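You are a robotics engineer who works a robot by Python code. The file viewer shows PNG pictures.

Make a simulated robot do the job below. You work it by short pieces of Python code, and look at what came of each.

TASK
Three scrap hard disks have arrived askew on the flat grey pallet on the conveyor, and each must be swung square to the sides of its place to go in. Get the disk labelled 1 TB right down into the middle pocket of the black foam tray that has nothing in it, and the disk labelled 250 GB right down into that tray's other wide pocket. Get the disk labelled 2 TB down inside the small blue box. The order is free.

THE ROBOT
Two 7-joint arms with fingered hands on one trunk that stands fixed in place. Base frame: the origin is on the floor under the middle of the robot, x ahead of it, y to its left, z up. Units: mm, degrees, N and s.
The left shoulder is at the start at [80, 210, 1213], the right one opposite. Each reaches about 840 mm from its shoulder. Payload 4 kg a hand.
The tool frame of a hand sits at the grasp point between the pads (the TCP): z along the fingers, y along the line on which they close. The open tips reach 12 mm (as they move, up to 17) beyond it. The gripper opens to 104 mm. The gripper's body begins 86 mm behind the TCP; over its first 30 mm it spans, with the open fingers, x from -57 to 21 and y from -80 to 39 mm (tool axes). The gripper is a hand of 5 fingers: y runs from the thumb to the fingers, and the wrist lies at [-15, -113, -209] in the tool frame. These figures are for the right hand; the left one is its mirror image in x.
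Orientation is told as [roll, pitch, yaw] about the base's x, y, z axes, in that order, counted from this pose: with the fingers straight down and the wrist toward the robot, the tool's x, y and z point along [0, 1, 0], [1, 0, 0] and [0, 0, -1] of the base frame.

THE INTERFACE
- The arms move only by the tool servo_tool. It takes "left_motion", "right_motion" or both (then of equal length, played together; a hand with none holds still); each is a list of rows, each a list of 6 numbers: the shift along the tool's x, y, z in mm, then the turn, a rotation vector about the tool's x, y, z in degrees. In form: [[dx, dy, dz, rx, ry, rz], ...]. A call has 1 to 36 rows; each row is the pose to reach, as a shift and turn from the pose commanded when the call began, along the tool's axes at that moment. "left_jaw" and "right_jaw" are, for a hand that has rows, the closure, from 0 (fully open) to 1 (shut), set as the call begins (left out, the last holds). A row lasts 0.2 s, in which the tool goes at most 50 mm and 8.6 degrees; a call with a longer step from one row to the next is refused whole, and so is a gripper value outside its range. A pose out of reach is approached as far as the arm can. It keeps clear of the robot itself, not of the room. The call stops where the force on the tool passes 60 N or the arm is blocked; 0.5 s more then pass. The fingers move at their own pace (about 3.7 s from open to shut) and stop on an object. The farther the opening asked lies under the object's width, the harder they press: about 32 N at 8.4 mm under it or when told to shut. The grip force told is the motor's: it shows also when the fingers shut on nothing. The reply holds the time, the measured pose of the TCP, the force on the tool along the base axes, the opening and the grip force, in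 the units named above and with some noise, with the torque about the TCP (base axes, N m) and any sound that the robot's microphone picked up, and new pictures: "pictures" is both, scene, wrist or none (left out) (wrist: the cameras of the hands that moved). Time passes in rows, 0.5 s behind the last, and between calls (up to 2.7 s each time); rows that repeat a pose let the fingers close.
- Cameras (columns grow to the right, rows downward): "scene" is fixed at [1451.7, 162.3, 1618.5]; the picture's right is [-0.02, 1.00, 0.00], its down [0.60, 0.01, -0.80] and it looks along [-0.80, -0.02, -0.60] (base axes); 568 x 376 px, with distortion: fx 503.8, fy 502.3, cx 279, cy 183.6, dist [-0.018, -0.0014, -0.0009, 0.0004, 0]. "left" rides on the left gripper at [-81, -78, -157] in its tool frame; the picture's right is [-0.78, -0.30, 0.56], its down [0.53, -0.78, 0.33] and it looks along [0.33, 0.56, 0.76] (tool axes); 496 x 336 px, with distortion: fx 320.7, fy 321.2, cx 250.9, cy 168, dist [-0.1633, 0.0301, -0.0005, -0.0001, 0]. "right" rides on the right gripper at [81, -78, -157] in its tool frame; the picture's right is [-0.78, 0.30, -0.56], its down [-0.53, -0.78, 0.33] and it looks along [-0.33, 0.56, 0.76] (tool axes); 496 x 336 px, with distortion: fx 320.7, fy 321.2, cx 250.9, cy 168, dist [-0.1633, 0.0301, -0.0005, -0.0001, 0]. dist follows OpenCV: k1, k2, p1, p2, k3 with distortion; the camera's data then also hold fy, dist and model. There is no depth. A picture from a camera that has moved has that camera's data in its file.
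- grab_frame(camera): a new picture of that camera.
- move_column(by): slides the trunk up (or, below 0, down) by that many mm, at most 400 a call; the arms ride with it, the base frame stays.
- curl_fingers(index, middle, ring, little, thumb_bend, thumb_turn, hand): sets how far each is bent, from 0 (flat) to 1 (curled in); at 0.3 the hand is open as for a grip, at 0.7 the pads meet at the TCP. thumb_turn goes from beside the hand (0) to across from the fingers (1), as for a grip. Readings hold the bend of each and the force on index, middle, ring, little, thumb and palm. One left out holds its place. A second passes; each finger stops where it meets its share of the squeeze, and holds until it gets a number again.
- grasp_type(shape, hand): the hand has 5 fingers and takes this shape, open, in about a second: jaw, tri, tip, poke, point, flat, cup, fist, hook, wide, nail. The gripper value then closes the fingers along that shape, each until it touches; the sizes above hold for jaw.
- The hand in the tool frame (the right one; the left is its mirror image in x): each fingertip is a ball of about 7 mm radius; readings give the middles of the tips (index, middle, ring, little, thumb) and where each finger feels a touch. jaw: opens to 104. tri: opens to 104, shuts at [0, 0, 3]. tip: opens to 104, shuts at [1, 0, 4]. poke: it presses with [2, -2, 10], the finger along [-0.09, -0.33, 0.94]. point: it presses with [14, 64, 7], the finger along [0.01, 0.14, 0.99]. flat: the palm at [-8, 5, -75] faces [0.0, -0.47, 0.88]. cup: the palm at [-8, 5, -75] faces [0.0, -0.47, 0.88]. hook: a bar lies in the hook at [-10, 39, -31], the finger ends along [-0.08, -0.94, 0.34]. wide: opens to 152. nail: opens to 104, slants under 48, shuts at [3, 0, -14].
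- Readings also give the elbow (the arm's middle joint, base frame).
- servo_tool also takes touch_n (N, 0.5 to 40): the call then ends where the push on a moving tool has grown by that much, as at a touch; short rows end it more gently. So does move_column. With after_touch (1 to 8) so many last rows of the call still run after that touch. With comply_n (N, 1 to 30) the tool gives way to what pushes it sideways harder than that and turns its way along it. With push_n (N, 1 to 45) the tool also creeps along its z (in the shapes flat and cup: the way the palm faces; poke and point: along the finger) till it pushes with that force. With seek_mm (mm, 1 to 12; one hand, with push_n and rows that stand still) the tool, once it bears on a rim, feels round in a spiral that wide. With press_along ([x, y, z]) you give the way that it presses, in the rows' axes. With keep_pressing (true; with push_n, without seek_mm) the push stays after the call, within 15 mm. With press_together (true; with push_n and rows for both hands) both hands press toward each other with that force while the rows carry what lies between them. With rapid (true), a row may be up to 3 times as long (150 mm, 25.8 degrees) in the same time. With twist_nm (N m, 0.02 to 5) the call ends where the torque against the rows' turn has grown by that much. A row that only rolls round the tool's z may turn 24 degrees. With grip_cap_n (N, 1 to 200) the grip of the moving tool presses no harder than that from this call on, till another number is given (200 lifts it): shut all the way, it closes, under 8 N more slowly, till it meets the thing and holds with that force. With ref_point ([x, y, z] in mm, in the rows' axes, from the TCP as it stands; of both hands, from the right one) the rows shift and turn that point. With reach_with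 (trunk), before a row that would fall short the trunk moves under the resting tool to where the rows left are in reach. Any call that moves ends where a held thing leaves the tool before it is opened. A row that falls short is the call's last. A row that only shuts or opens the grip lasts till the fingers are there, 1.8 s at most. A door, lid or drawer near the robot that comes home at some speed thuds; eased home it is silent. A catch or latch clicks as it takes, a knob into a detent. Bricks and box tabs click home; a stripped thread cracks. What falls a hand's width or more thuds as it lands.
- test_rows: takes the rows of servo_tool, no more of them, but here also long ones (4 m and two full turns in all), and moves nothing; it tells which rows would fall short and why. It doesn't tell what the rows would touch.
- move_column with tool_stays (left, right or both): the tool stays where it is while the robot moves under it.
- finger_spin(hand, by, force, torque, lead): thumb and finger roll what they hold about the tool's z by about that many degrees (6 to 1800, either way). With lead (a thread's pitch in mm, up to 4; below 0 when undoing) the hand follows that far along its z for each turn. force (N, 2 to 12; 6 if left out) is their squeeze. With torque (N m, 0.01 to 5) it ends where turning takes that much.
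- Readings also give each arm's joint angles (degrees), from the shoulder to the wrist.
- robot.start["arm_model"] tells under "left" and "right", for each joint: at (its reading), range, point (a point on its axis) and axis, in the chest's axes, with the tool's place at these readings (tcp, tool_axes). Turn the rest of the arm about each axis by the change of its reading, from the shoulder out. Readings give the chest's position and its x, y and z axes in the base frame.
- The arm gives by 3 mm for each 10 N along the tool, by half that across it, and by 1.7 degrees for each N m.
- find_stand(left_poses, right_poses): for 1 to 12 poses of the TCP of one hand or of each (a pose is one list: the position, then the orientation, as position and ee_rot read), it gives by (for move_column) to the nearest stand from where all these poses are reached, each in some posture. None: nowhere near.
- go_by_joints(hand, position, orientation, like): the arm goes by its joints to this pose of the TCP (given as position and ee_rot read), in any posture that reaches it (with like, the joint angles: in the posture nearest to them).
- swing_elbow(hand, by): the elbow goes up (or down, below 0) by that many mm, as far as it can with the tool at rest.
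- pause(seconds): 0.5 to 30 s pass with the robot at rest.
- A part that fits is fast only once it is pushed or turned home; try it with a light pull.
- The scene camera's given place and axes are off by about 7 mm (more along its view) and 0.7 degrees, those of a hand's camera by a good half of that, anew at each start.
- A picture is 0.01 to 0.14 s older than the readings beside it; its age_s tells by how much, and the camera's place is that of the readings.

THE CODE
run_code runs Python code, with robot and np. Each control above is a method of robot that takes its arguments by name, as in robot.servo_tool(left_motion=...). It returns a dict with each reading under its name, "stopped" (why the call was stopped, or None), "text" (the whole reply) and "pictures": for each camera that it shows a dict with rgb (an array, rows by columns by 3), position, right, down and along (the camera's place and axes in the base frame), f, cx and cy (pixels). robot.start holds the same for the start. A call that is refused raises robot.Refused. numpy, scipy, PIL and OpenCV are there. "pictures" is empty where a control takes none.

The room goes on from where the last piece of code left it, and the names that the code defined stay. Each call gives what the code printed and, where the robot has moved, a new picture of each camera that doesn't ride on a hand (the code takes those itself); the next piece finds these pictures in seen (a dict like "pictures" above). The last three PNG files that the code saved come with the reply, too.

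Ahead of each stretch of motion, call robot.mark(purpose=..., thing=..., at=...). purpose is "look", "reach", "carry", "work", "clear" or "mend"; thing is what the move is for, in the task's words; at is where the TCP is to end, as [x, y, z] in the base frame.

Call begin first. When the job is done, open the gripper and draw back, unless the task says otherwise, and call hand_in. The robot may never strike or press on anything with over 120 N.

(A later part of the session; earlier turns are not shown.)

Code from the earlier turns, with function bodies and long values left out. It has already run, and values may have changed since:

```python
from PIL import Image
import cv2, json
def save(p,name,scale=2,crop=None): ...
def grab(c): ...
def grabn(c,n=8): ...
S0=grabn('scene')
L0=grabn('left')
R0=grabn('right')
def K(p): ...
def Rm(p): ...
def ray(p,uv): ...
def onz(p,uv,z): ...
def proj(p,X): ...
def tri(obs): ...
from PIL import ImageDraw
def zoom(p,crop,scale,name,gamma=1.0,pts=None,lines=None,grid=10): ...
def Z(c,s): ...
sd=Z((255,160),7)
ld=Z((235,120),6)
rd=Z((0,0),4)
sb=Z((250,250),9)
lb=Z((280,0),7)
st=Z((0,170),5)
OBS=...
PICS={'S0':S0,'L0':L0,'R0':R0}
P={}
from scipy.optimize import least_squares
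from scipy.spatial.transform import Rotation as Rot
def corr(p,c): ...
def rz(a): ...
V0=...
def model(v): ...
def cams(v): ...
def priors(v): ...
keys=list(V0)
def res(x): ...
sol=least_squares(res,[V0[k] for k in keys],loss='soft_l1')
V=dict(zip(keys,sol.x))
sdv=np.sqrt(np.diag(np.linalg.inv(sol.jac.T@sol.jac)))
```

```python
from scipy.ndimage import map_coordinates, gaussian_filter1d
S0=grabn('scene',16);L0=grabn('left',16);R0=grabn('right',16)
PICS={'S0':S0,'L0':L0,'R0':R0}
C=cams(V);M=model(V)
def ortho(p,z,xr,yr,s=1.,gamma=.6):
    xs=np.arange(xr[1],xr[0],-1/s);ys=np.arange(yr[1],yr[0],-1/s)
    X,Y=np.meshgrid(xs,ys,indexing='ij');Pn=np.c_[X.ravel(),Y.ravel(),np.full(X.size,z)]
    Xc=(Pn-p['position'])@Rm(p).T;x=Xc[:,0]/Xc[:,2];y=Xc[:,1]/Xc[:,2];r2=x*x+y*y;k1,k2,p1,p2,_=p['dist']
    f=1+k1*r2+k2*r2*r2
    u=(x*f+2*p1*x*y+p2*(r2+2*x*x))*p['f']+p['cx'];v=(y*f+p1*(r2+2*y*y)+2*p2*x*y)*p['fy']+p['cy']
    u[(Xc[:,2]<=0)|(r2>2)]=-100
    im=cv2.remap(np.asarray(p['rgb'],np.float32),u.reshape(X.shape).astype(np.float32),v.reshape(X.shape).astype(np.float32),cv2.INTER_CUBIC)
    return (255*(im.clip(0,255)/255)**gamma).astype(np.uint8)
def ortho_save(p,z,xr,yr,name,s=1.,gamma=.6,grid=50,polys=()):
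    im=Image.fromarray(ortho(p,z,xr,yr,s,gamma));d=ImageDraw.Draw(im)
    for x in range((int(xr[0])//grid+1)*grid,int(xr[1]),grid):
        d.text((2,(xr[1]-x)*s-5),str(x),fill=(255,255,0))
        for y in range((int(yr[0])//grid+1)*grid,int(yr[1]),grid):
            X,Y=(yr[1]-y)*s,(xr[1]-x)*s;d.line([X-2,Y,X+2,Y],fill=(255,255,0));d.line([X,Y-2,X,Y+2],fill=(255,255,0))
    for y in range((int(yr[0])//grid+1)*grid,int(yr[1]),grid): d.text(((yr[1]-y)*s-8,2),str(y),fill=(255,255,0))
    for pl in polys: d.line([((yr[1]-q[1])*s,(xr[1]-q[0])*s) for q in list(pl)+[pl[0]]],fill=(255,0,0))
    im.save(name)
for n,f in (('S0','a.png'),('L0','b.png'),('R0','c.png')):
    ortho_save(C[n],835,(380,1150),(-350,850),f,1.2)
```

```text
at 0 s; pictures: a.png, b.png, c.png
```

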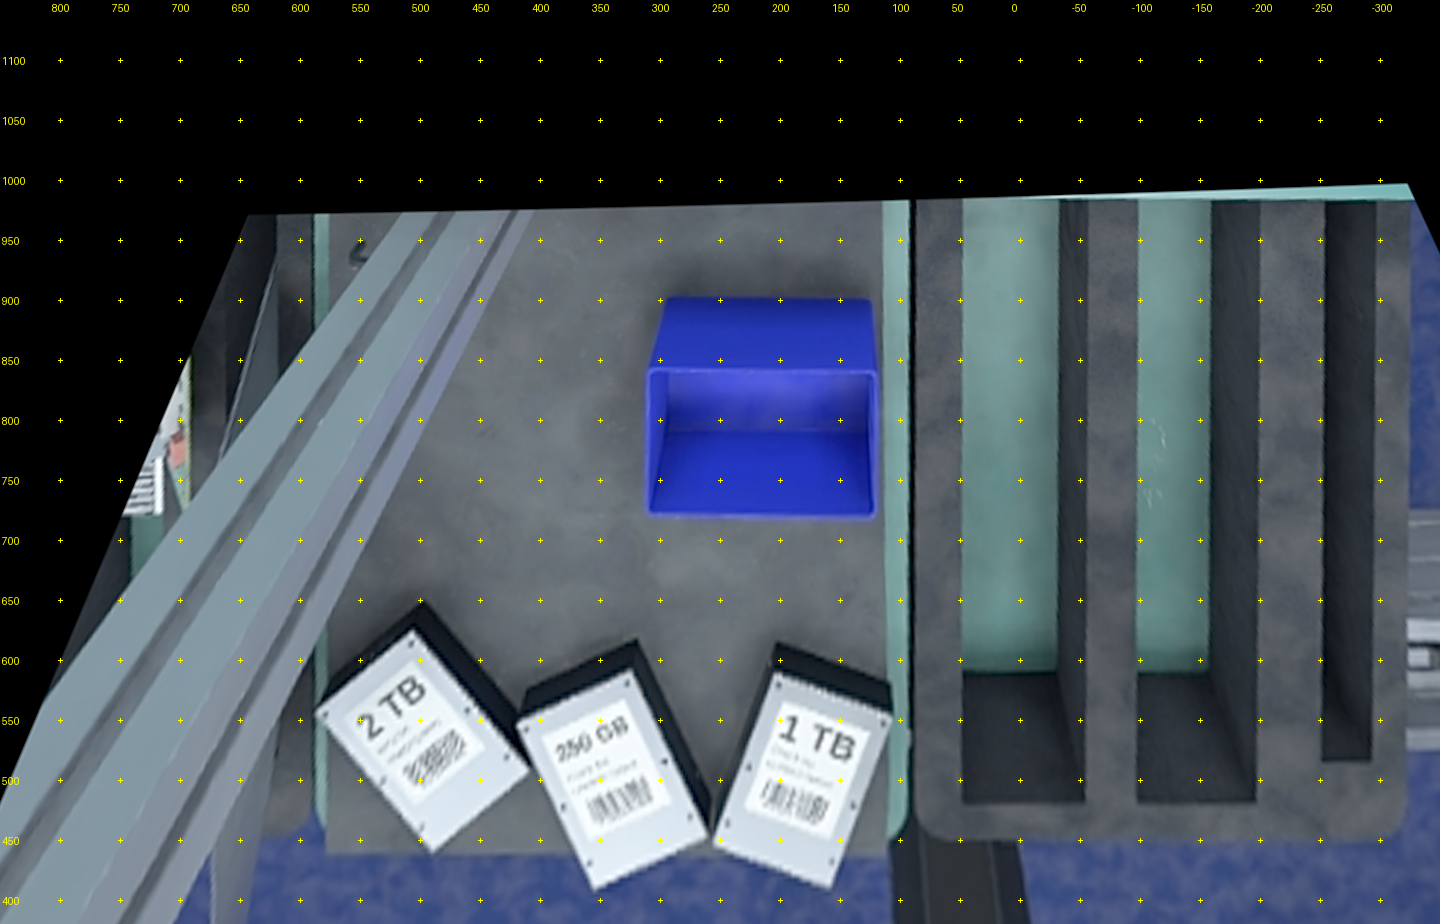

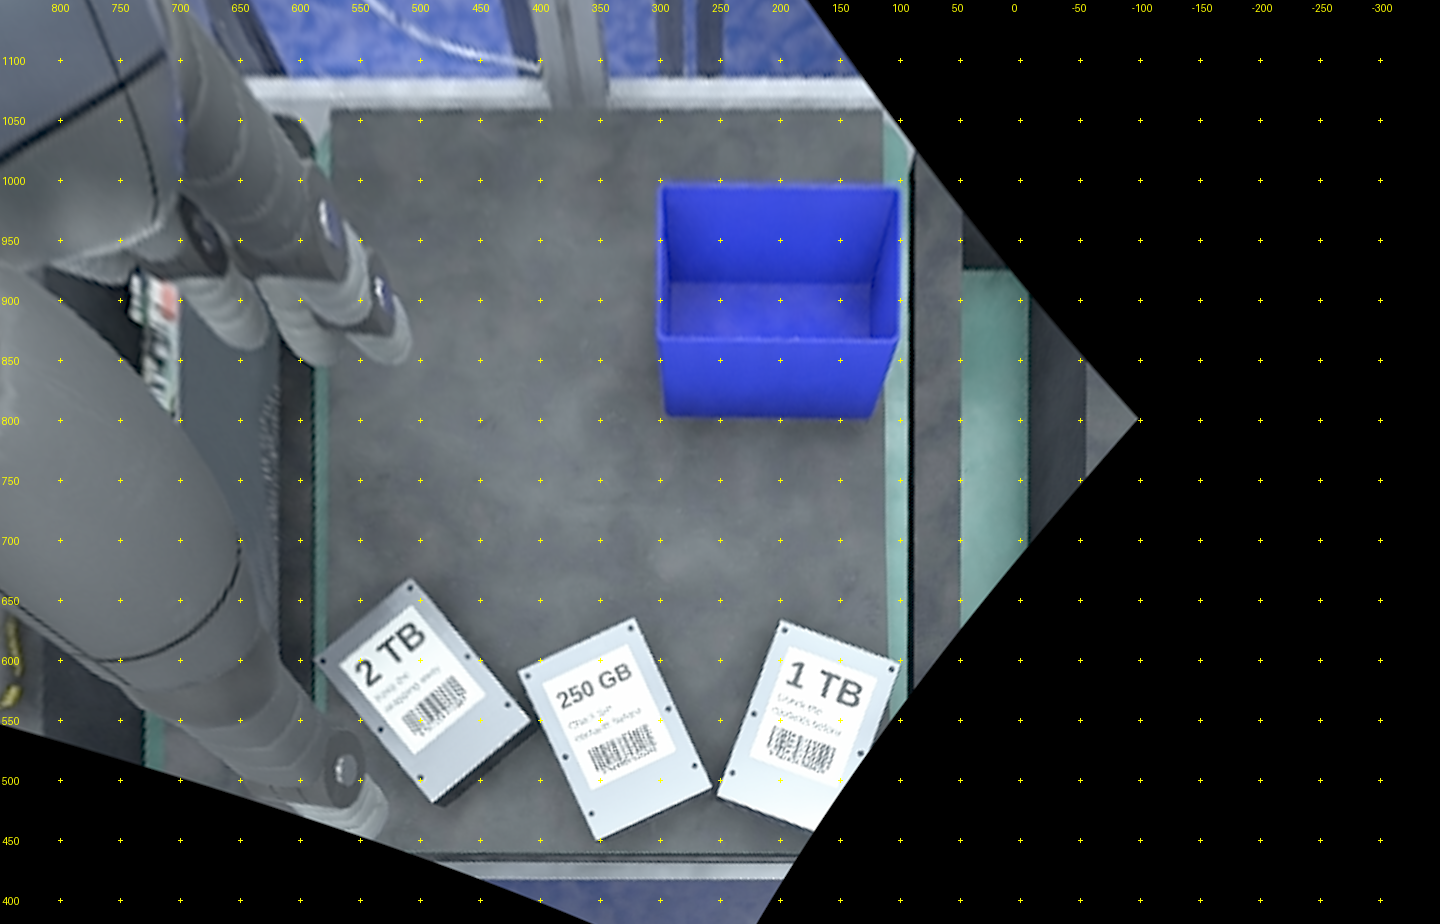

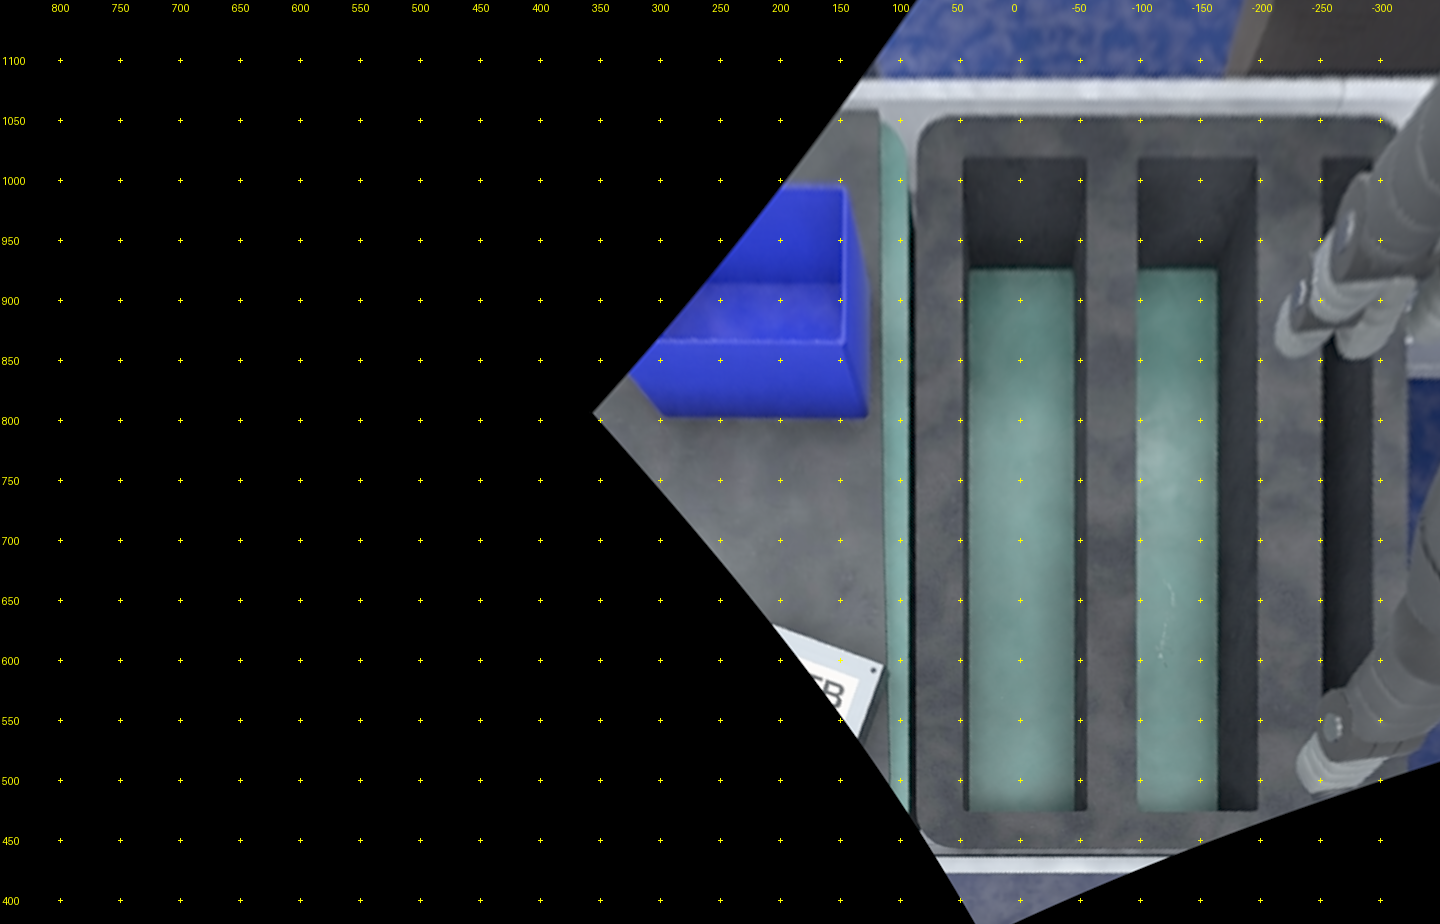

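```python
def edge_pts(p,A,B,t0=.1,t1=.9,n=14,w=2.0,chan=None,pol=0):
    img=np.asarray(p['rgb'],float); out=[]
    for t in np.linspace(t0,t1,n):
        X=A+(B-A)*t; u,u2=proj(p,[X,X+(B-A)*1e-3]); d=(u2-u)/np.linalg.norm(u2-u); nn=np.array([-d[1],d[0]])
        if not(4<u[0]<img.shape[1]-5 and 4<u[1]<img.shape[0]-5): continue
        s=np.arange(-w-1.5,w+1.51,.1); prof=0
        for a in (-1.5,-1,-.5,0,.5,1,1.5):
            q=u+a*d+s[:,None]*nn
            prof=prof+np.stack([map_coordinates(img[...,c],[q[:,1],q[:,0]],order=1) for c in range(3)],1)/7
        g=gaussian_filter1d(prof,5,axis=0,order=1)*10
        if chan is not None: m=g@np.array(chan); m=m*pol if pol else abs(m)
        else: m=np.linalg.norm(g,axis=1)
        ok=abs(s)<=w; i=np.argmax(np.where(ok,m,-1e9))
        if abs(s[i])>w-.1 or m[i]<3: continue
        out.append((t,u+s[i]*nn))
    return out
def edge_res(p,A,B,pts):
    if not pts: return np.zeros(0)
    t=np.array([q[0] for q in pts]);U=np.array([q[1] for q in pts])
    X=A+(B-A)*t[:,None];u=proj(p,X);u2=proj(p,X+(B-A)*1e-3);d=u2-u;d/=np.linalg.norm(d,axis=1)[:,None]
    return (U-u)[:,0]*-d[:,1]+(U-u)[:,1]*d[:,0]
E=[]
def addE(c,a,b,**k):
    pts=edge_pts(C[c],M[a],M[b],**k);E.append((c,a,b,pts));r=edge_res(C[c],M[a],M[b],pts)
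    if len(r):print(c,a,b,len(pts),round(r.mean(),2),round(r.std(),2))
for d in '1g2':
    for a,b in ['AB','BC','CD','DA']:
        for c in ('S0','L0'): addE(c,d+a,d+b,n=8)
addE('R0','1A','1B',t0=.4,n=8)
for pk in 'WM':
    for a,b in (('np','fp'),('nm','fm')):
        addE('S0',pk+a,pk+b,t0=.03,t1=.85);addE('R0',pk+a,pk+b,t0=.03,t1=.97,w=1.5)
    addE('S0',pk+'np',pk+'nm',n=6);addE('R0',pk+'np',pk+'nm',n=6);addE('R0',pk+'fp',pk+'fm',n=6)
    addE('S0',pk+'nm_f',pk+'fm_f',t0=.03,t1=.7);addE('R0',pk+'nm_f',pk+'fm_f',t0=.1,t1=.95,w=1.5)
    addE('S0',pk+'nm_f',pk+'np_f',t0=.1,t1=.55,n=5);addE('R0',pk+'fm_f',pk+'fp_f',t0=.1,t1=.65,n=5)
addE('R0','Wnp_f','Wfp_f',t0=.1,t1=.95,w=1.5)
addE('L0','Wnp','Wfp',t0=.3,t1=.9);addE('L0','Wnm_f','Wfm_f',t0=.5,t1=.95);addE('L0','Wnm','Wfm',t0=.52,t1=.68,n=6)
```

```text
S0 1A 1B 8 0.0 0.07
L0 1A 1B 8 0.04 0.09
S0 1B 1C 8 0.01 0.11
L0 1B 1C 3 0.2 0.0
S0 1C 1D 8 0.15 0.1
L0 1C 1D 6 0.17 0.07
S0 1D 1A 8 0.11 0.11
L0 1D 1A 8 0.28 0.08
S0 gA gB 8 0.11 0.11
L0 gA gB 8 0.16 0.05
S0 gB gC 8 -0.05 0.05
L0 gB gC 8 0.28 0.08
S0 gC gD 8 0.16 0.05
L0 gC gD 8 0.0 0.05
S0 gD gA 8 0.12 0.13
L0 gD gA 8 0.04 0.07
S0 2A 2B 8 0.15 0.05
L0 2A 2B 8 0.14 0.1
S0 2B 2C 8 -0.29 0.06
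L0 2B 2C 8 0.13 0.07
S0 2C 2D 8 0.2 0.05
L0 2C 2D 8 0.11 0.03
S0 2D 2A 8 0.2 0.07
L0 2D 2A 8 0.2 0.12
R0 1A 1B 8 -0.18 0.07
S0 Wnp Wfp 14 -0.39 0.31
R0 Wnp Wfp 13 -0.72 0.28
S0 Wnm Wfm 14 0.73 0.51
R0 Wnm Wfm 14 0.49 0.07
S0 Wnp Wnm 6 0.2 0.08
R0 Wnp Wnm 5 0.2 0.86
R0 Wfp Wfm 6 -0.65 0.08
S0 Wnm_f Wfm_f 14 0.49 0.35
R0 Wnm_f Wfm_f 14 0.37 0.07
S0 Wnm_f Wnp_f 5 0.52 0.07
R0 Wfm_f Wfp_f 5 0.08 0.04
S0 Mnp Mfp 14 -0.09 0.45
R0 Mnp Mfp 14 -0.5 0.24
S0 Mnm Mfm 13 0.75 0.55
R0 Mnm Mfm 14 0.46 0.08
S0 Mnp Mnm 6 0.28 0.04
R0 Mnp Mnm 6 0.7 0.12
R0 Mfp Mfm 6 -0.5 0.08
S0 Mnm_f Mfm_f 14 0.32 0.42
R0 Mnm_f Mfm_f 14 0.14 0.1
S0 Mnm_f Mnp_f 5 0.44 0.05
R0 Mfm_f Mfp_f 5 0.0 0.0
R0 Wnp_f Wfp_f 14 -0.79 0.18
L0 Wnp Wfp 12 -0.19 0.27
L0 Wnm_f Wfm_f 12 0.78 0.09
L0 Wnm Wfm 4 1.18 0.04
at 0 s; pictures: none, as the robot has not moved
```

```python
def ridge_pts(p,A,B,t0=.1,t1=.9,n=10,w=2.5):
    img=np.asarray(p['rgb'],float)@[.3,.59,.11]; out=[]
    for t in np.linspace(t0,t1,n):
        X=A+(B-A)*t; u,u2=proj(p,[X,X+(B-A)*1e-3]); d=(u2-u)/np.linalg.norm(u2-u); nn=np.array([-d[1],d[0]])
        if not(4<u[0]<img.shape[1]-5 and 4<u[1]<img.shape[0]-5): continue
        s=np.arange(-w-2,w+2.01,.1); prof=0
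        for a in (-1.5,-1,-.5,0,.5,1,1.5):
            q=u+a*d+s[:,None]*nn; prof=prof+map_coordinates(img,[q[:,1],q[:,0]],order=1)/7
        m=-gaussian_filter1d(prof,7,order=2); i=np.argmax(np.where(abs(s)<=w,m,-1e9))
        out.append((t,u+s[i]*nn))
    return out
V['bt']=2.5
def model2(v):
    M=model(v)
    for n,(sx,sy) in {'rnm':(-1,-1),'rnp':(-1,1),'rfp':(1,1),'rfm':(1,-1)}.items():
        M[n]=np.array([v['bx'],v['by'],v['bz']])+rz(v['ba'])@[sx*(v['bw']-v['bt'])/2,sy*(v['bl']-v['bt'])/2,0]
    return M
M=model2(V)
def addR(c,a,b,**k):
    pts=ridge_pts(C[c],M[a],M[b],**k);E.append((c,a,b,pts));r=edge_res(C[c],M[a],M[b],pts)
    if len(r):print(c,a,b,len(pts),round(r.mean(),2),round(r.std(),2))
addR('S0','rfm','rfp');addR('L0','rnm','rnp');addR('R0','rnm','rnp');addR('R0','rnm','rfm')
bl=[-.5,-.5,1]
for c,a,b in [('S0','bnm','bnp'),('S0','bnp','bfp'),('S0','bnm','bfm'),('L0','bfm','bfp'),('L0','bfp','bnp'),('L0','bfm','bnm'),('R0','bfm','bfp')]:
    addE(c,a,b,chan=bl,n=10)
keys=list(V)
def res2(x):
    v=dict(zip(keys,x));M=model2(v);C=cams(v);r=priors(v)+[(v['bt']-2.5)/1]
    for k,o in OBS.items():
        for c,u in o.items(): r+=list((proj(C[c],M[k])[0]-u)/(1.5 if k[0]=='b' else .8))
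    for c,a,b,pts in E: r+=list(edge_res(C[c],M[a],M[b],pts)/.3)
    return np.array(r)
sol=least_squares(res2,[V[k] for k in keys],loss='soft_l1')
V=dict(zip(keys,sol.x));sdv=np.sqrt(np.diag(np.linalg.inv(sol.jac.T@sol.jac)))
print({k:(round(V[k],2),round(s,2)) for k,s in zip(keys,sdv)})
C=cams(V);M=model2(V)
for c,a,b,pts in E:
    r=edge_res(C[c],M[a],M[b],pts)
    if len(r) and (abs(r.mean())>.15 or r.std()>.2):print(c,a,b,round(r.mean(),2),round(r.std(),2))
print(V['w0']-V['w1'],V['m0']-V['m1'])
```

```text
S0 rfm rfp 10 0.39 0.11
L0 rnm rnp 10 -0.72 0.07
R0 rnm rnp 7 -0.49 0.06
R0 rnm rfm 10 0.77 0.08
S0 bnm bnp 10 -0.42 0.12
S0 bnp bfp 10 -0.91 0.05
S0 bnm bfm 10 1.33 0.08
L0 bfm bfp 10 0.55 0.05
L0 bfp bnp 10 1.07 0.05
L0 bfm bnm 10 -0.82 0.09
R0 bfm bfp 1 0.6 0.0
{'dl': (np.float64(147.03), np.float64(1.13)), 'dw': (np.float64(100.94), np.float64(0.79)), 'zt': (np.float64(865.93), np.float64(5.36)), 'dh': (np.float64(23.46), np.float64(1.16)), 'x1': (np.float64(533.37), np.float64(2.87)), 'y1': (np.float64(180.68), np.float64(2.18)), 'a1': (np.float64(-19.95), np.float64(0.23)), 'xg': (np.float64(533.6), np.float64(2.93)), 'yg': (np.float64(333.44), np.float64(2.58)), 'ag': (np.float64(24.89), np.float64(0.22)), 'x2': (np.float64(564.38), np.float64(3.11)), 'y2': (np.float64(485.76), np.float64(3.37)), 'a2': (np.float64(39.82), np.float64(0.23)), 'bx': (np.float64(850.05), np.float64(4.08)), 'by': (np.float64(210.16), np.float64(2.3)), 'ba': (np.float64(-0.58), np.float64(0.21)), 'bl': (np.float64(173.44), np.float64(1.34)), 'bw': (np.float64(111.24), np.float64(0.97)), 'bz': (np.float64(918.48), np.float64(5.04)), 'tz': (np.float64(832.2), np.float64(5.6)), 'tf': (np.float64(731.38), np.float64(6.27)), 'ta': (np.float64(-0.07), np.float64(0.18)), 'tx0': (np.float64(472.2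), np.float64(2.87)), 'tx1': (np.float64(1021.6), np.float64(5.32)), 'w0': (np.float64(48.27), np.float64(2.29)), 'w1': (np.float64(-56.45), np.float64(2.67)), 'm0': (np.float64(-98.21), np.float64(2.86)), 'm1': (np.float64(-199.96), np.float64(3.44)), 'S0': (np.float64(0.25), np.float64(3.36)), 'S1': (np.float64(5.58), np.float64(5.13)), 'S2': (np.float64(2.1), np.float64(7.23)), 'S3': (np.float64(0.48), np.float64(0.09)), 'S4': (np.float64(0.16), np.float64(0.14)), 'S5': (np.float64(0.38), np.float64(0.12)), 'L0': (np.float64(0.91), np.float64(2.52)), 'L1': (np.float64(-0.59), np.float64(2.42)), 'L2': (np.float64(-1.51), np.float64(3.47)), 'L3': (np.float64(0.26), np.float64(0.14)), 'L4': (np.float64(-0.13), np.float64(0.11)), 'L5': (np.float64(-0.12), np.float64(0.14)), 'R0': (np.float64(-0.35), np.float64(2.32)), 'R1': (np.float64(-0.59), np.float64(2.41)), 'R2': (np.float64(-5.94), np.float64(3.65)), 'R3': (np.float64(0.06), np.float64(0.14)), 'R4': (np.float64(-0.14), np.float64(0.09)), 'R5': (np.float64(-0.05), np.float64(0.15)), 'bt': (np.float64(2.49), np.float64(0.72))}
L0 1B 1C 0.19 0.02
S0 2B 2C -0.23 0.05
R0 Wnp Wnm -0.34 0.85
104.71408887237432 101.75515055125761
at 0 s; pictures: none, as the robot has not moved
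```

```python
R00=np.array([[0,1,0],[1,0,0],[0,0,-1.]])
def Rof(e): return Rot.from_euler('xyz',e,degrees=True).as_matrix()@R00
def Eof(R): return Rot.from_matrix(R@R00.T).as_euler('xyz',degrees=True)
o,d=ray(C['S0'],(468,139));
for y in (615,630,660): print('plate top',o+d*(y-o[1])/d[1])
for p in (0,-10,-15,-18,-20,-22,-25,-30):
    r=robot.find_stand(left_poses=[[850,210,945,0,p,0]]);print(p,r['text'])
for nm,ps in dict(a=[533,181,842,0,0,-20],b=[533,333,842,0,0,25],c=[620,-135,735,0,0,0],d=[620,10,735,0,0,0]).items():
    print(nm,robot.find_stand(right_poses=[ps])['text'],'|',robot.find_stand(left_poses=[ps])['text'])
print(robot.find_stand(left_poses=[[564,486,858,0,0,-50]])['text'])
```

```text
plate top [364.2 615.  925.6]
plate top [328.  630.  902.8]
plate top [255.8 660.  857.3]
0 by: None
-10 by: None
-15 by: None
-18 by: None
-20 by: None
-22 by: None
-25 by: None
-30 by: -100.0
a by: -100.0 | by: 0.0
b by: None | by: 0.0
c by: -100.0 | by: -200.0
d by: -200.0 | by: -200.0
by: -100.0
at 0 s; pictures: scene
```

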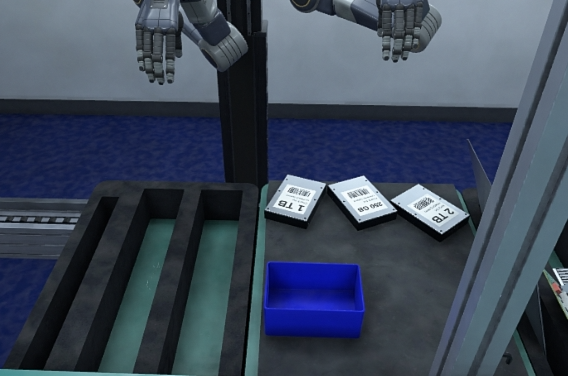

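```python
zoom(S0,(430,110,568,376),5,'a.png',.5)
zoom(L0,(100,90,300,336),5,'b.png',.45)
```

```text
at 0 s; pictures: a.png, b.png
```

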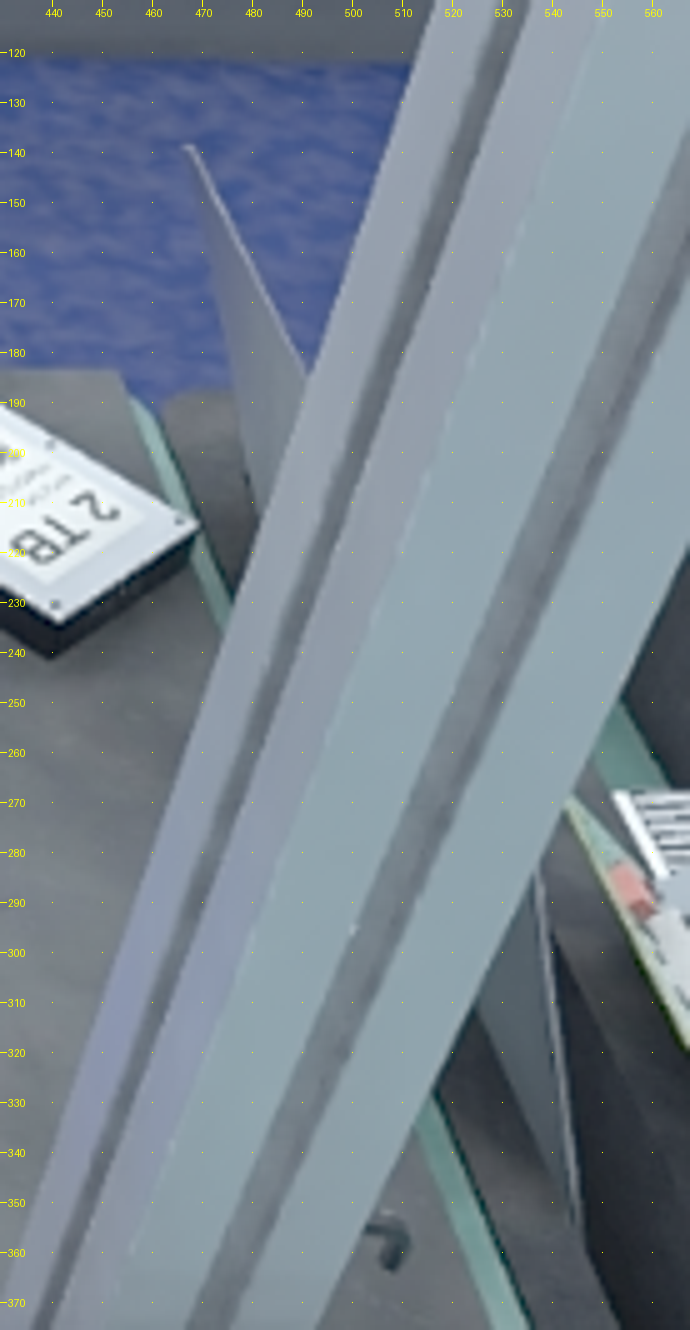

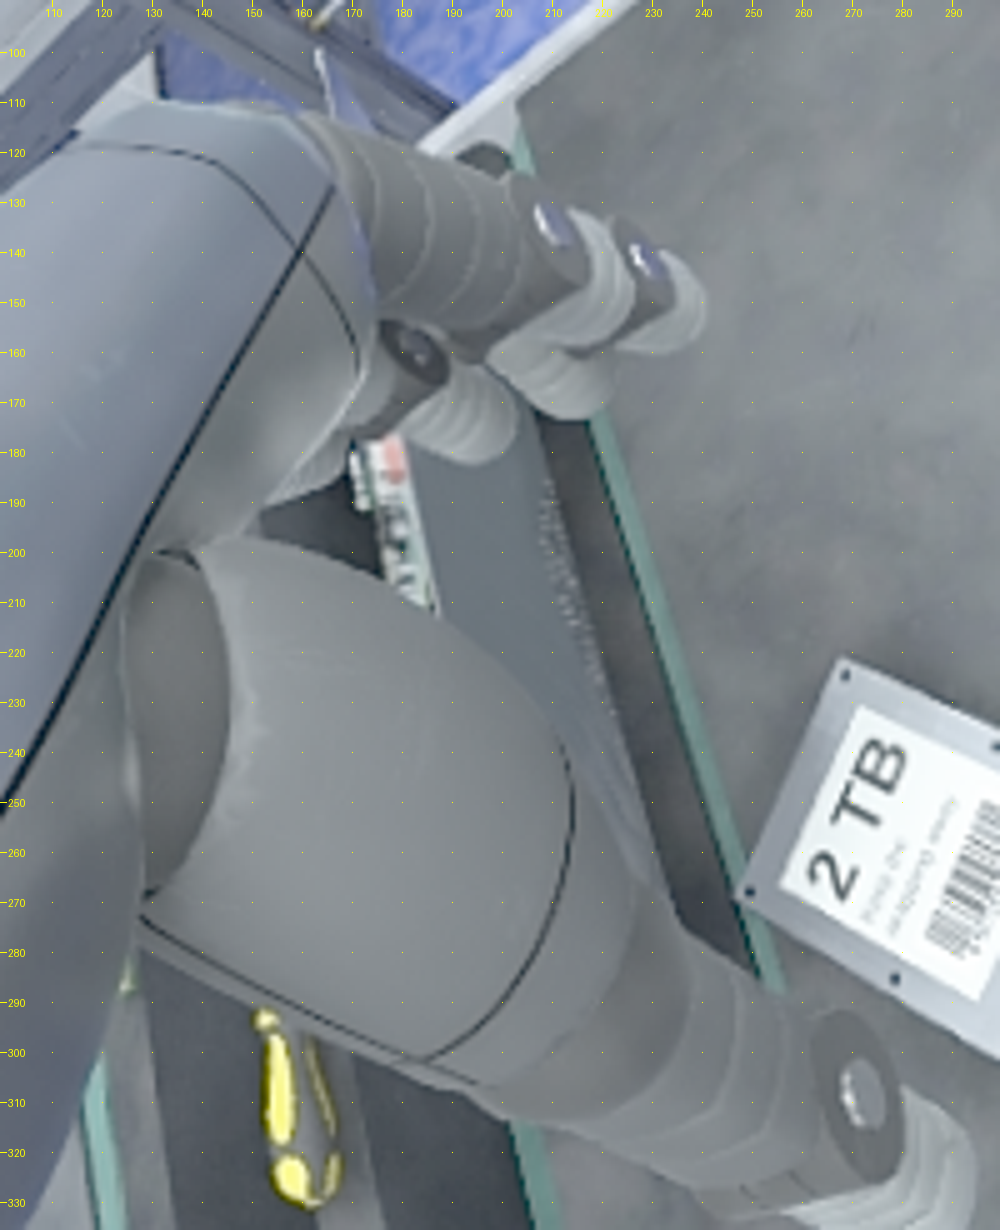

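```python
oL,d1=ray(C['L0'],(180.3,179));_,d2=ray(C['L0'],(187.5,211))
oS,dS=ray(C['S0'],(467,139))
for d in (d1,d2):
    n=np.cross(d,[1,0,0]);t=((oL-oS)@n)/(dS@n);print(oS+t*dS)
print(onz(C['S0'],(546,356),832),onz(C['S0'],(481.5,211),832),onz(C['S0'],(525,311),832),onz(C['L0'],(215,205),832), onz(C['S0'],(507,358),842))
```

```text
[ 547.4  536.8 1041.1]
[ 546.4  537.2 1040.5]
[928.7 623.5 832. ] [535.1 622.8 832. ] [829.9 621.3 832. ] [773.  621.4 832. ] [940.8 547.8 842. ]
at 0 s; pictures: none, as the robot has not moved
```

```python
from scipy.spatial.transform import Slerp
CMD={h:(np.array(robot.start[h+'_position'],float),Rof(robot.start[h+'_ee_rot'])) for h in ('left','right')}
def rel(h,p,R):
    p0,R0_=CMD[h]; return [float(x) for x in list(R0_.T@(np.array(p)-p0))+list(Rot.from_matrix(R0_.T@R).as_rotvec(degrees=True))]
def test(h,poses):
    rows=[rel(h,p[:3],Rof(p[3:])) for p in poses]
    return robot.test_rows(**{h+'_motion':rows})['text']
print(test('left',[[700,210,1060,0,-20,0],[900,210,1060,0,-20,0]]))
print(test('left',[[700,210,1060,0,-20,0]]+[[x,210,1060,0,-20,0] for x in range(810,870,5)]))
AM=robot.start['arm_model']
def fk(h,q):
    a=AM[h];R=np.eye(3);t=np.zeros(3);pts=[]
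    for i in range(7):
        p=np.array(a['point'][i]);ax=np.array(a['axis'][i]);ax/=np.linalg.norm(ax)
        pts.append(R@p+t)
        Ri=Rot.from_rotvec(ax*np.radians(q[i]-a['at'][i])).as_matrix()
        t=R@(p-Ri@p)+t;R=R@Ri
    return R@np.array(a['tcp'])+t,R@np.array(a['tool_axes']).T,np.array(pts)
CH=np.array(robot.start['chest position'])
def ik(h,pose,dz,q0=None,w=.02):
    q0=np.array(AM[h]['at'] if q0 is None else q0,float);rg=np.array(AM[h]['range']);q0=q0.clip(rg[:,0]+1,rg[:,1]-1)
    def f(q):
        p,R,_=fk(h,q);return np.r_[p+CH+[0,0,dz]-pose[:3],5*Rot.from_matrix(R@Rof(pose[3:]).T).as_rotvec(degrees=True),w*(q-q0)]
    s=least_squares(f,q0,bounds=(rg[:,0],rg[:,1]));p,R,pts=fk(h,s.x);pts=pts+CH+[0,0,dz]
    return s.x,np.linalg.norm(s.fun[:6]),pts[3],pts[5],np.linalg.norm(pts[5]-pts[1])
for h,ps,dz in [('left',[564,486,858,0,0,130],-130),('left',[850,210,945,0,-28,0],-130),('right',[533,333,842,0,0,25],-150),('left',[533,333,842,0,0,25],-150),('left',[600,-18,735,0,0,0],-150),('right',[533,181,842,0,0,-20],-150),('right',[600,-135,735,0,0,0],-150),('left',[600,-163,735,0,0,0],-150)]:
    print(h,ps,ik(h,ps,dz))
```

```text
left hand would fall short: row 2 (row 2: joint 4 at its end (1 is at the shoulder); short by 42.0 mm and 0.0 degrees; no clear posture reaches the last pose from here; with reach_with the robot looks for a place from which the rows are in reach)
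left fingertips at the last pose, as now bent (base frame): [[955.0, 202.0, 1080.0], [956.0, 219.0, 1079.0], [956.0, 236.0, 1083.0], [947.0, 251.0, 1100.0], [845.0, 208.0, 1041.0]]
left hand would fall short: row 13 (row 13: joint 4 at its end (1 is at the shoulder); short by 6.0 mm and 0.0 degrees; no clear posture reaches the last pose from here; with reach_with the robot looks for a place from which the rows are in reach)
left fingertips at the last pose, as now bent (base frame): [[920.0, 202.0, 1080.0], [921.0, 219.0, 1079.0], [921.0, 236.0, 1083.0], [912.0, 251.0, 1100.0], [810.0, 208.0, 1040.0]]
left [564, 486, 858, 0, 0, 130] (array([  29.6,   80.5,  -56.6,   27.1,   22.3, -114. ,  113.8]), np.float64(0.020172152630186287), array([ 328.5,  368.8, 1025.1]), array([ 625.5,  389.5, 1067.2]), np.float64(573.941362465689))
left [850, 210, 945, 0, -28, 0] (array([ 12.5,  79.3, -48.6,  29. ,  33.8, -35.1,  15.9]), np.float64(0.023866693262962747), array([ 363.4,  286.6, 1016.9]), array([ 651.6,  225. , 1076.5]), np.float64(570.8951908786721))
right [533, 333, 842, 0, 0, 25] (array([-54.1,  87.7,  29. ,   2. , -48.6, -57.6,  33.9]), np.float64(0.2213161045961696), array([ 248.6,   36.9, 1035.4]), array([ 436.4,  271.2, 1051.2]), np.float64(599.2262391896492))
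left [533, 333, 842, 0, 0, 25] (array([ 54.8,  54. , -57.1, 100.1,  26.8, -95.3,  39.4]), np.float64(0.009573928590807591), array([204.2, 411.9, 880.1]), array([ 423.9,  298.7, 1051.3]), np.float64(354.6936983058418))
left [600, -18, 735, 0, 0, 0] (array([  4. ,  56.1, -64.1,  68.6,  19.1, -75.8,  55.5]), np.float64(0.011584150914842432), array([323.9, 244.1, 890.8]), array([486.6,  -3. , 944.3]), np.float64(473.1622367601766))
right [533, 181, 842, 0, 0, -20] (array([-60.2,  67.7,  25. ,  45.4, -56.4, -89.8,  56. ]), np.float64(0.016548757423440492), array([208.8,  28.1, 934. ]), array([ 421.3,  205.7, 1051.3]), np.float64(538.1712043266333))
right [600, -135, 735, 0, 0, 0] (array([-39.6,  41.4,  49. ,  81.8, -24. , -72.8, -12.4]), np.float64(0.008220598330551037), array([217.3, -79.1, 830.6]), array([ 486.5, -150. ,  944.2]), np.float64(427.20958332287995))
left [600, -163, 735, 0, 0, 0] (array([-24. ,  67.6, -62.4,  38.4,  22.5, -69.6,  64. ]), np.float64(0.02085610670762147), array([338.7, 113.7, 942.4]), array([ 486.6, -148. ,  944.3]), np.float64(553.4982560268686))
at 0 s; pictures: scene
```

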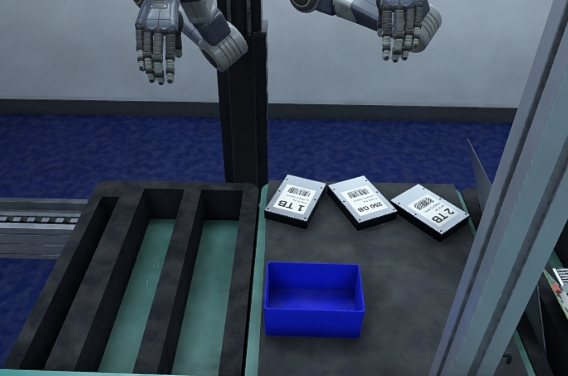

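```python
def show(r,h):
    print('stopped:',r['stopped'],'t',r.get('clock'))
    for k in ('position','ee_rot','wrist_force','wrist_torque','opening','grip_force','bend','finger forces','fingertips','joint angles','elbow'):
        if h+'_'+k in r: print(' ',k,r[h+'_'+k])
    for k in r:
        if k not in robot.start: print(' ',k,r[k])
robot.mark(purpose='reach',thing='disk labelled 1 TB',at=[533,195,842])
r=robot.move_column(by=-140)
print(r['text'])
for h in CMD: CMD[h]=(np.array(r[h+'_position'],float),Rof(r[h+'_ee_rot']))
PICS['L1']=grabn('left',16);PICS['R1']=grabn('right',16);PICS['S1']=grabn('scene',16)
save(PICS['L1'],'a.png');save(PICS['R1'],'b.png')
```

```text
clock: 2.3
left_position: [481.4, 344.4, 1087.6]
left_ee_rot: [0.0, 0.1, 0.0]
left_wrist_force: [-0.3, -0.2, 0.4]
left_wrist_torque: [0.01, -0.01, 0.05]
left_opening: 103.9
left_grip_force: 0.0
left_shape: jaw
left_bend: [0.3, 0.3, 0.3, 0.3, 0.3, 0.97]
left_finger forces: [0.0, 0.0, 0.1, 0.0, 0.0, 0.0]
left_fingertips: [[-5.6, 58.4, 3.4], [11.0, 58.4, 3.9], [27.5, 60.3, 0.1], [43.6, 56.9, -18.7], [0.3, -58.4, 1.8]]
left_joint angles: [53.5, 86.7, -30.5, 90.9, 64.0, -115.4, 17.7]
left_elbow: [247.6, 455.0, 1038.4]
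right_position: [516.9, -71.5, 1051.0]
right_ee_rot: [-0.1, 0.1, -0.1]
right_wrist_force: [-1.0, 0.6, 0.1]
right_wrist_torque: [-0.01, 0.02, 0.0]
right_opening: 103.7
right_grip_force: 0.1
right_shape: jaw
right_bend: [0.3, 0.3, 0.3, 0.3, 0.3, 0.97]
right_finger forces: [0.0, 0.1, 0.0, 0.0, 0.0, 0.0]
right_fingertips: [[6.3, 58.4, 2.9], [-10.4, 58.7, 4.0], [-28.0, 58.9, 0.2], [-43.0, 57.2, -19.4], [-0.2, -59.3, 1.5]]
right_joint angles: [-43.3, 78.7, 28.0, 90.9, -50.1, -115.5, -15.1]
right_elbow: [283.8, -4.5, 995.9]
trunk travel left (down, up): [-448.0, 392.0]
chest position: [1.8, 1.3, 1073.7]
chest axes: [[1.0, 0.0, -0.0024], [0.0, 1.0, -0.0014], [0.0024, 0.0014, 1.0]]
at 2 s; pictures: scene, a.png, b.png
```

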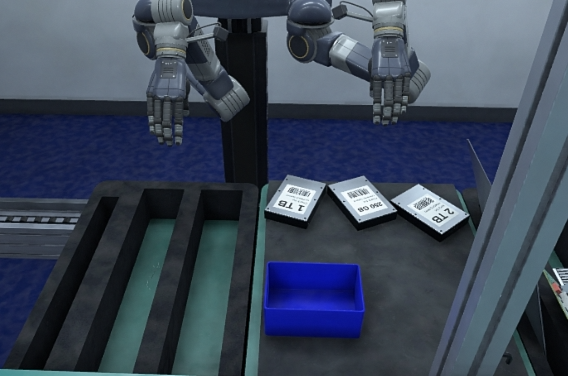

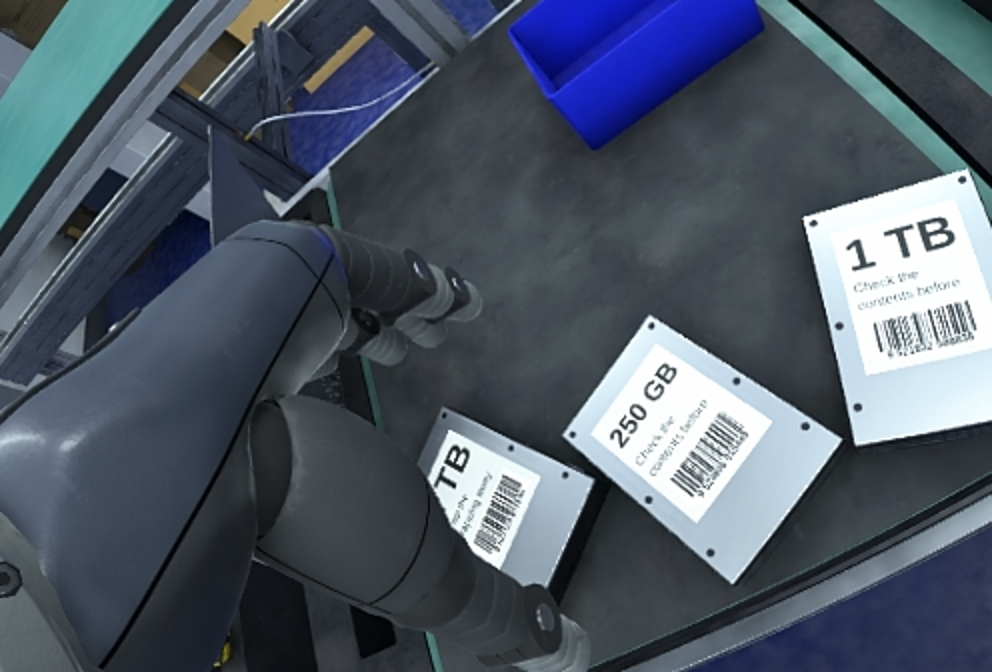

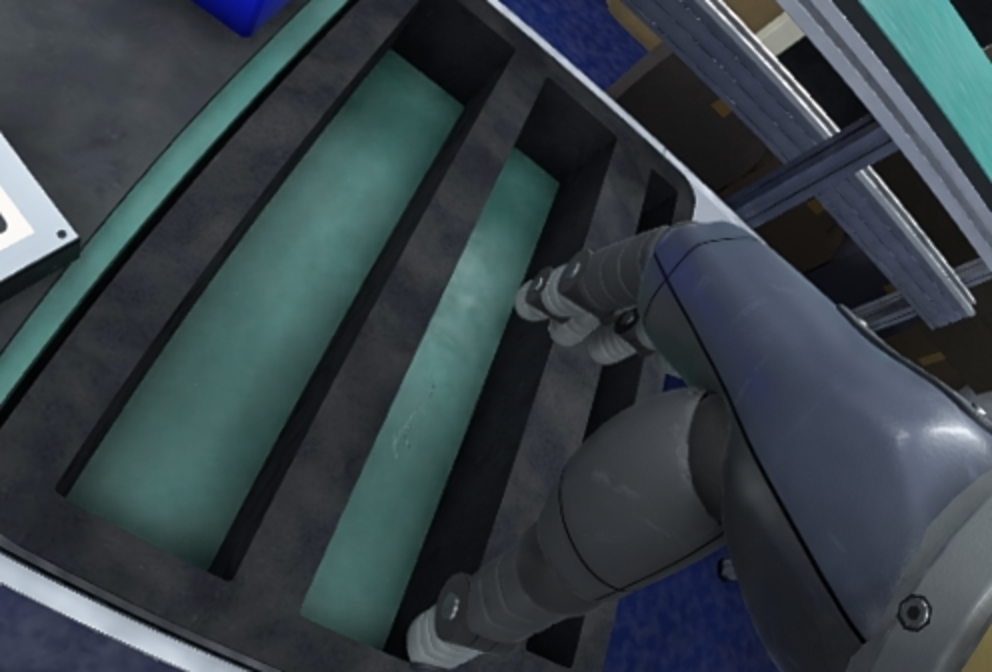

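```python
def cams(v):
    out={}
    for n,p in PICS.items():
        c=np.array([v[n[0]+str(i)] for i in range(6)])
        if n+'_0' in v: c=c+np.array([v[n+'_'+str(i)] for i in range(6)])
        out[n]=corr(p,c)
    return out
def addview(n):
    for i in range(6): V[n+'_'+str(i)]=0.
for n in ('L0','L1','R0','R1'): addview(n)
EXTRA=[]
def solve(pr=True):
    global V,C,M,SD
    keys=list(V)
    def res2(x):
        v=dict(zip(keys,x));M=model2(v);C=cams(v);r=priors(v)+[(v['bt']-2.5)/1]
        r+=[v[k]/(.4 if int(k[-1])<3 else .06) for k in keys if '_' in k and k[0] in 'LR']
        for k,o in OBS.items():
            for c,u in o.items(): r+=list((proj(C[c],M[k])[0]-u)/(2 if k[0]=='b' else 1.))
        for c,a,b,pts in E: r+=list(edge_res(C[c],M[a],M[b],pts)/.3)
        for f in EXTRA: r+=list(f(v,M,C))
        return np.array(r)
    sol=least_squares(res2,[V[k] for k in keys],loss='soft_l1',max_nfev=25)
    V=dict(zip(keys,map(float,sol.x)));SD=dict(zip(keys,np.sqrt(np.diag(np.linalg.inv(sol.jac.T@sol.jac)))))
    C=cams(V);M=model2(V)
    if pr:
        print(', '.join(f'{k} {V[k]:.2f}±{SD[k]:.2f}' for k in keys if '_' not in k))
        for c,a,b,pts in E:
            r=edge_res(C[c],M[a],M[b],pts)
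            if len(r) and (abs(r.mean())>.15 or r.std()>.2):print(c,a,b,round(r.mean(),2),round(r.std(),2))
        print('W',V['w0']-V['w1'],'M',V['m0']-V['m1'])
def proj(p,X):
    X=np.atleast_2d(np.array(X,float)); Xc=(X-p['position'])@Rm(p).T
    x=Xc[:,0]/Xc[:,2];y=Xc[:,1]/Xc[:,2];r2=x*x+y*y;k1,k2,p1,p2,_=p['dist'];f=1+k1*r2+k2*r2*r2
    return np.c_[(x*f+2*p1*x*y+p2*(r2+2*x*x))*p['f']+p['cx'],(y*f+p1*(r2+2*y*y)+2*p2*x*y)*p['fy']+p['cy']]
C=cams(V)
for it in range(2):
    E[:]=[e for e in E if e[0] not in('L1','R1')]
    for a,b in ['AB','BC','CD','DA']:
        addE('L1','g'+a,'g'+b,n=10);addE('L1','1'+a,'1'+b,n=10)
    addE('L1','2B','2C',n=8);addE('L1','2C','2D',n=8,t1=.75)
    addE('R1','1A','1B',t0=.5,n=8);addE('R1','1B','1C',t0=.03,t1=.25,n=5)
    addE('L1','bfp','bnp',chan=bl,n=10);addR('L1','rnm','rnp')
    for pk in 'WM':
        for a,b in (('np','fp'),('nm','fm')): addE('R1',pk+a,pk+b,t0=.2 if pk+a=='Mnm' else .03,t1=.4 if pk+a=='Mnm' else .9,w=2)
        addE('R1',pk+'np',pk+'nm',n=6,t0=.15,t1=.6);addE('R1',pk+'fp',pk+'fm',n=6)
        addE('R1',pk+'nm_f',pk+'fm_f',t0=.1,t1=.95,w=2);addE('R1',pk+'fm_f',pk+'fp_f',t0=.1,t1=.6,n=5)
    addE('R1','Wnp_f','Wfp_f',t0=.1,t1=.95,w=1.5)
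    solve(it==1)
```

```text
L1 gA gB 10 -0.5 0.06
L1 1A 1B 10 0.5 0.06
L1 gB gC 10 1.36 0.11
L1 1B 1C 1 1.4 0.0
L1 gC gD 10 0.34 0.05
L1 1C 1D 7 -0.77 0.09
L1 gD gA 10 -1.42 0.1
L1 1D 1A 10 -1.09 0.14
L1 2B 2C 8 1.35 0.1
L1 2C 2D 8 0.88 0.04
R1 1A 1B 8 -1.51 0.03
R1 1B 1C 5 0.78 0.07
L1 bfp bnp 10 0.85 0.07
L1 rnm rnp 6 -0.22 0.04
R1 Wnp Wfp 14 0.12 0.23
R1 Wnm Wfm 14 0.45 0.3
R1 Wnp Wnm 6 -1.43 0.19
R1 Wfp Wfm 4 -1.6 0.0
R1 Wnm_f Wfm_f 14 0.44 0.21
R1 Wfm_f Wfp_f 5 1.34 0.05
R1 Mnp Mfp 14 0.63 0.28
R1 Mnm Mfm 14 1.12 0.12
R1 Mnp Mnm 6 -1.38 0.19
R1 Mfp Mfm 6 -1.7 0.06
R1 Mnm_f Mfm_f 14 0.7 0.2
R1 Mfm_f Mfp_f 5 1.46 0.05
R1 Wnp_f Wfp_f 14 0.05 0.2
L1 gA gB 10 -0.0 0.06
L1 1A 1B 10 -0.01 0.1
L1 gB gC 10 0.0 0.09
L1 1B 1C 1 0.2 0.0
L1 gC gD 10 0.03 0.05
L1 1C 1D 7 0.03 0.12
L1 gD gA 10 0.03 0.09
L1 1D 1A 10 0.05 0.09
L1 2B 2C 8 0.08 0.12
L1 2C 2D 8 0.06 0.05
R1 1A 1B 8 -0.02 0.04
R1 1B 1C 5 0.02 0.04
L1 bfp bnp 10 -0.04 0.1
L1 rnm rnp 7 -0.03 0.07
R1 Wnp Wfp 13 0.08 0.06
R1 Wnm Wfm 14 -0.05 0.06
R1 Wnp Wnm 6 -0.35 0.71
R1 Wfp Wfm 4 -0.02 0.04
R1 Wnm_f Wfm_f 14 0.05 0.06
R1 Wfm_f Wfp_f 5 -0.06 0.05
R1 Mnp Mfp 14 -0.01 0.12
R1 Mnm Mfm 14 -0.01 0.07
R1 Mnp Mnm 6 0.12 0.18
R1 Mfp Mfm 6 -0.05 0.05
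R1 Mnm_f Mfm_f 14 0.03 0.2
R1 Mfm_f Mfp_f 5 -0.04 0.05
R1 Wnp_f Wfp_f 14 -0.07 0.07
dl 145.77±0.54, dw 99.95±0.38, zt 870.82±3.48, dh 23.34±1.40, x1 533.09±2.95, y1 180.46±2.39, a1 -19.98±0.20, xg 533.26±3.00, yg 331.91±2.49, ag 24.91±0.20, x2 563.70±3.13, y2 483.03±2.69, a2 39.85±0.22, bx 847.13±3.21, by 209.70±2.44, ba -0.52±0.21, bl 172.01±0.65, bw 110.55±0.60, bz 922.68±3.41, tz 837.40±3.58, tf 737.42±3.77, ta -0.05±0.18, tx0 472.54±2.99, tx1 1017.39±3.71, w0 49.19±2.38, w1 -54.58±2.46, m0 -95.96±2.51, m1 -196.83±2.66, S0 0.22±3.41, S1 2.52±3.77, S2 9.33±4.37, S3 0.45±0.08, S4 0.16±0.14, S5 0.40±0.12, L0 1.48±2.68, L1 -1.92±2.65, L2 -1.98±3.34, L3 0.19±0.15, L4 -0.13±0.11, L5 -0.06±0.15, R0 -1.35±2.58, R1 -1.28±2.51, R2 -6.36±3.50, R3 0.06±0.13, R4 -0.12±0.09, R5 -0.08±0.15, bt 2.72±0.69
L0 1B 1C 0.16 0.03
S0 2B 2C -0.27 0.04
R0 Wnp Wnm -0.35 0.85
L1 1B 1C 0.22 0.0
R1 Wnp Wnm -0.34 0.71
W 103.7755258207718 M 100.87265758877263
at 2 s; pictures: none, as the robot has not moved
```

```python
tips=[CMD[h][0]+CMD[h][1]@np.array(t) for h in CMD for t in r[h+'_fingertips']]+[CMD['right'][0]+CMD['right'][1]@[-15,-113,-209],CMD['left'][0]+CMD['left'][1]@[15,-113,-209]]
zoom(PICS['S1'],(110,0,470,170),4.4,'a.png',.6,pts=proj(C['S1'],tips),grid=20)
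print(test('right',[[525,170,930,0,0,-20],[538,195,930,0,0,-20],[538,195,845,0,0,-20],[538,195,890,0,0,-20],[600,-131,870,0,0,0],[600,-131,735,0,0,0]]))
```

```text
every row is in reach
right fingertips at the last pose, as now bent (base frame): [[659.0, -125.0, 732.0], [660.0, -142.0, 731.0], [660.0, -159.0, 735.0], [658.0, -174.0, 754.0], [542.0, -131.0, 733.0]]
at 2 s; pictures: scene, a.png
```

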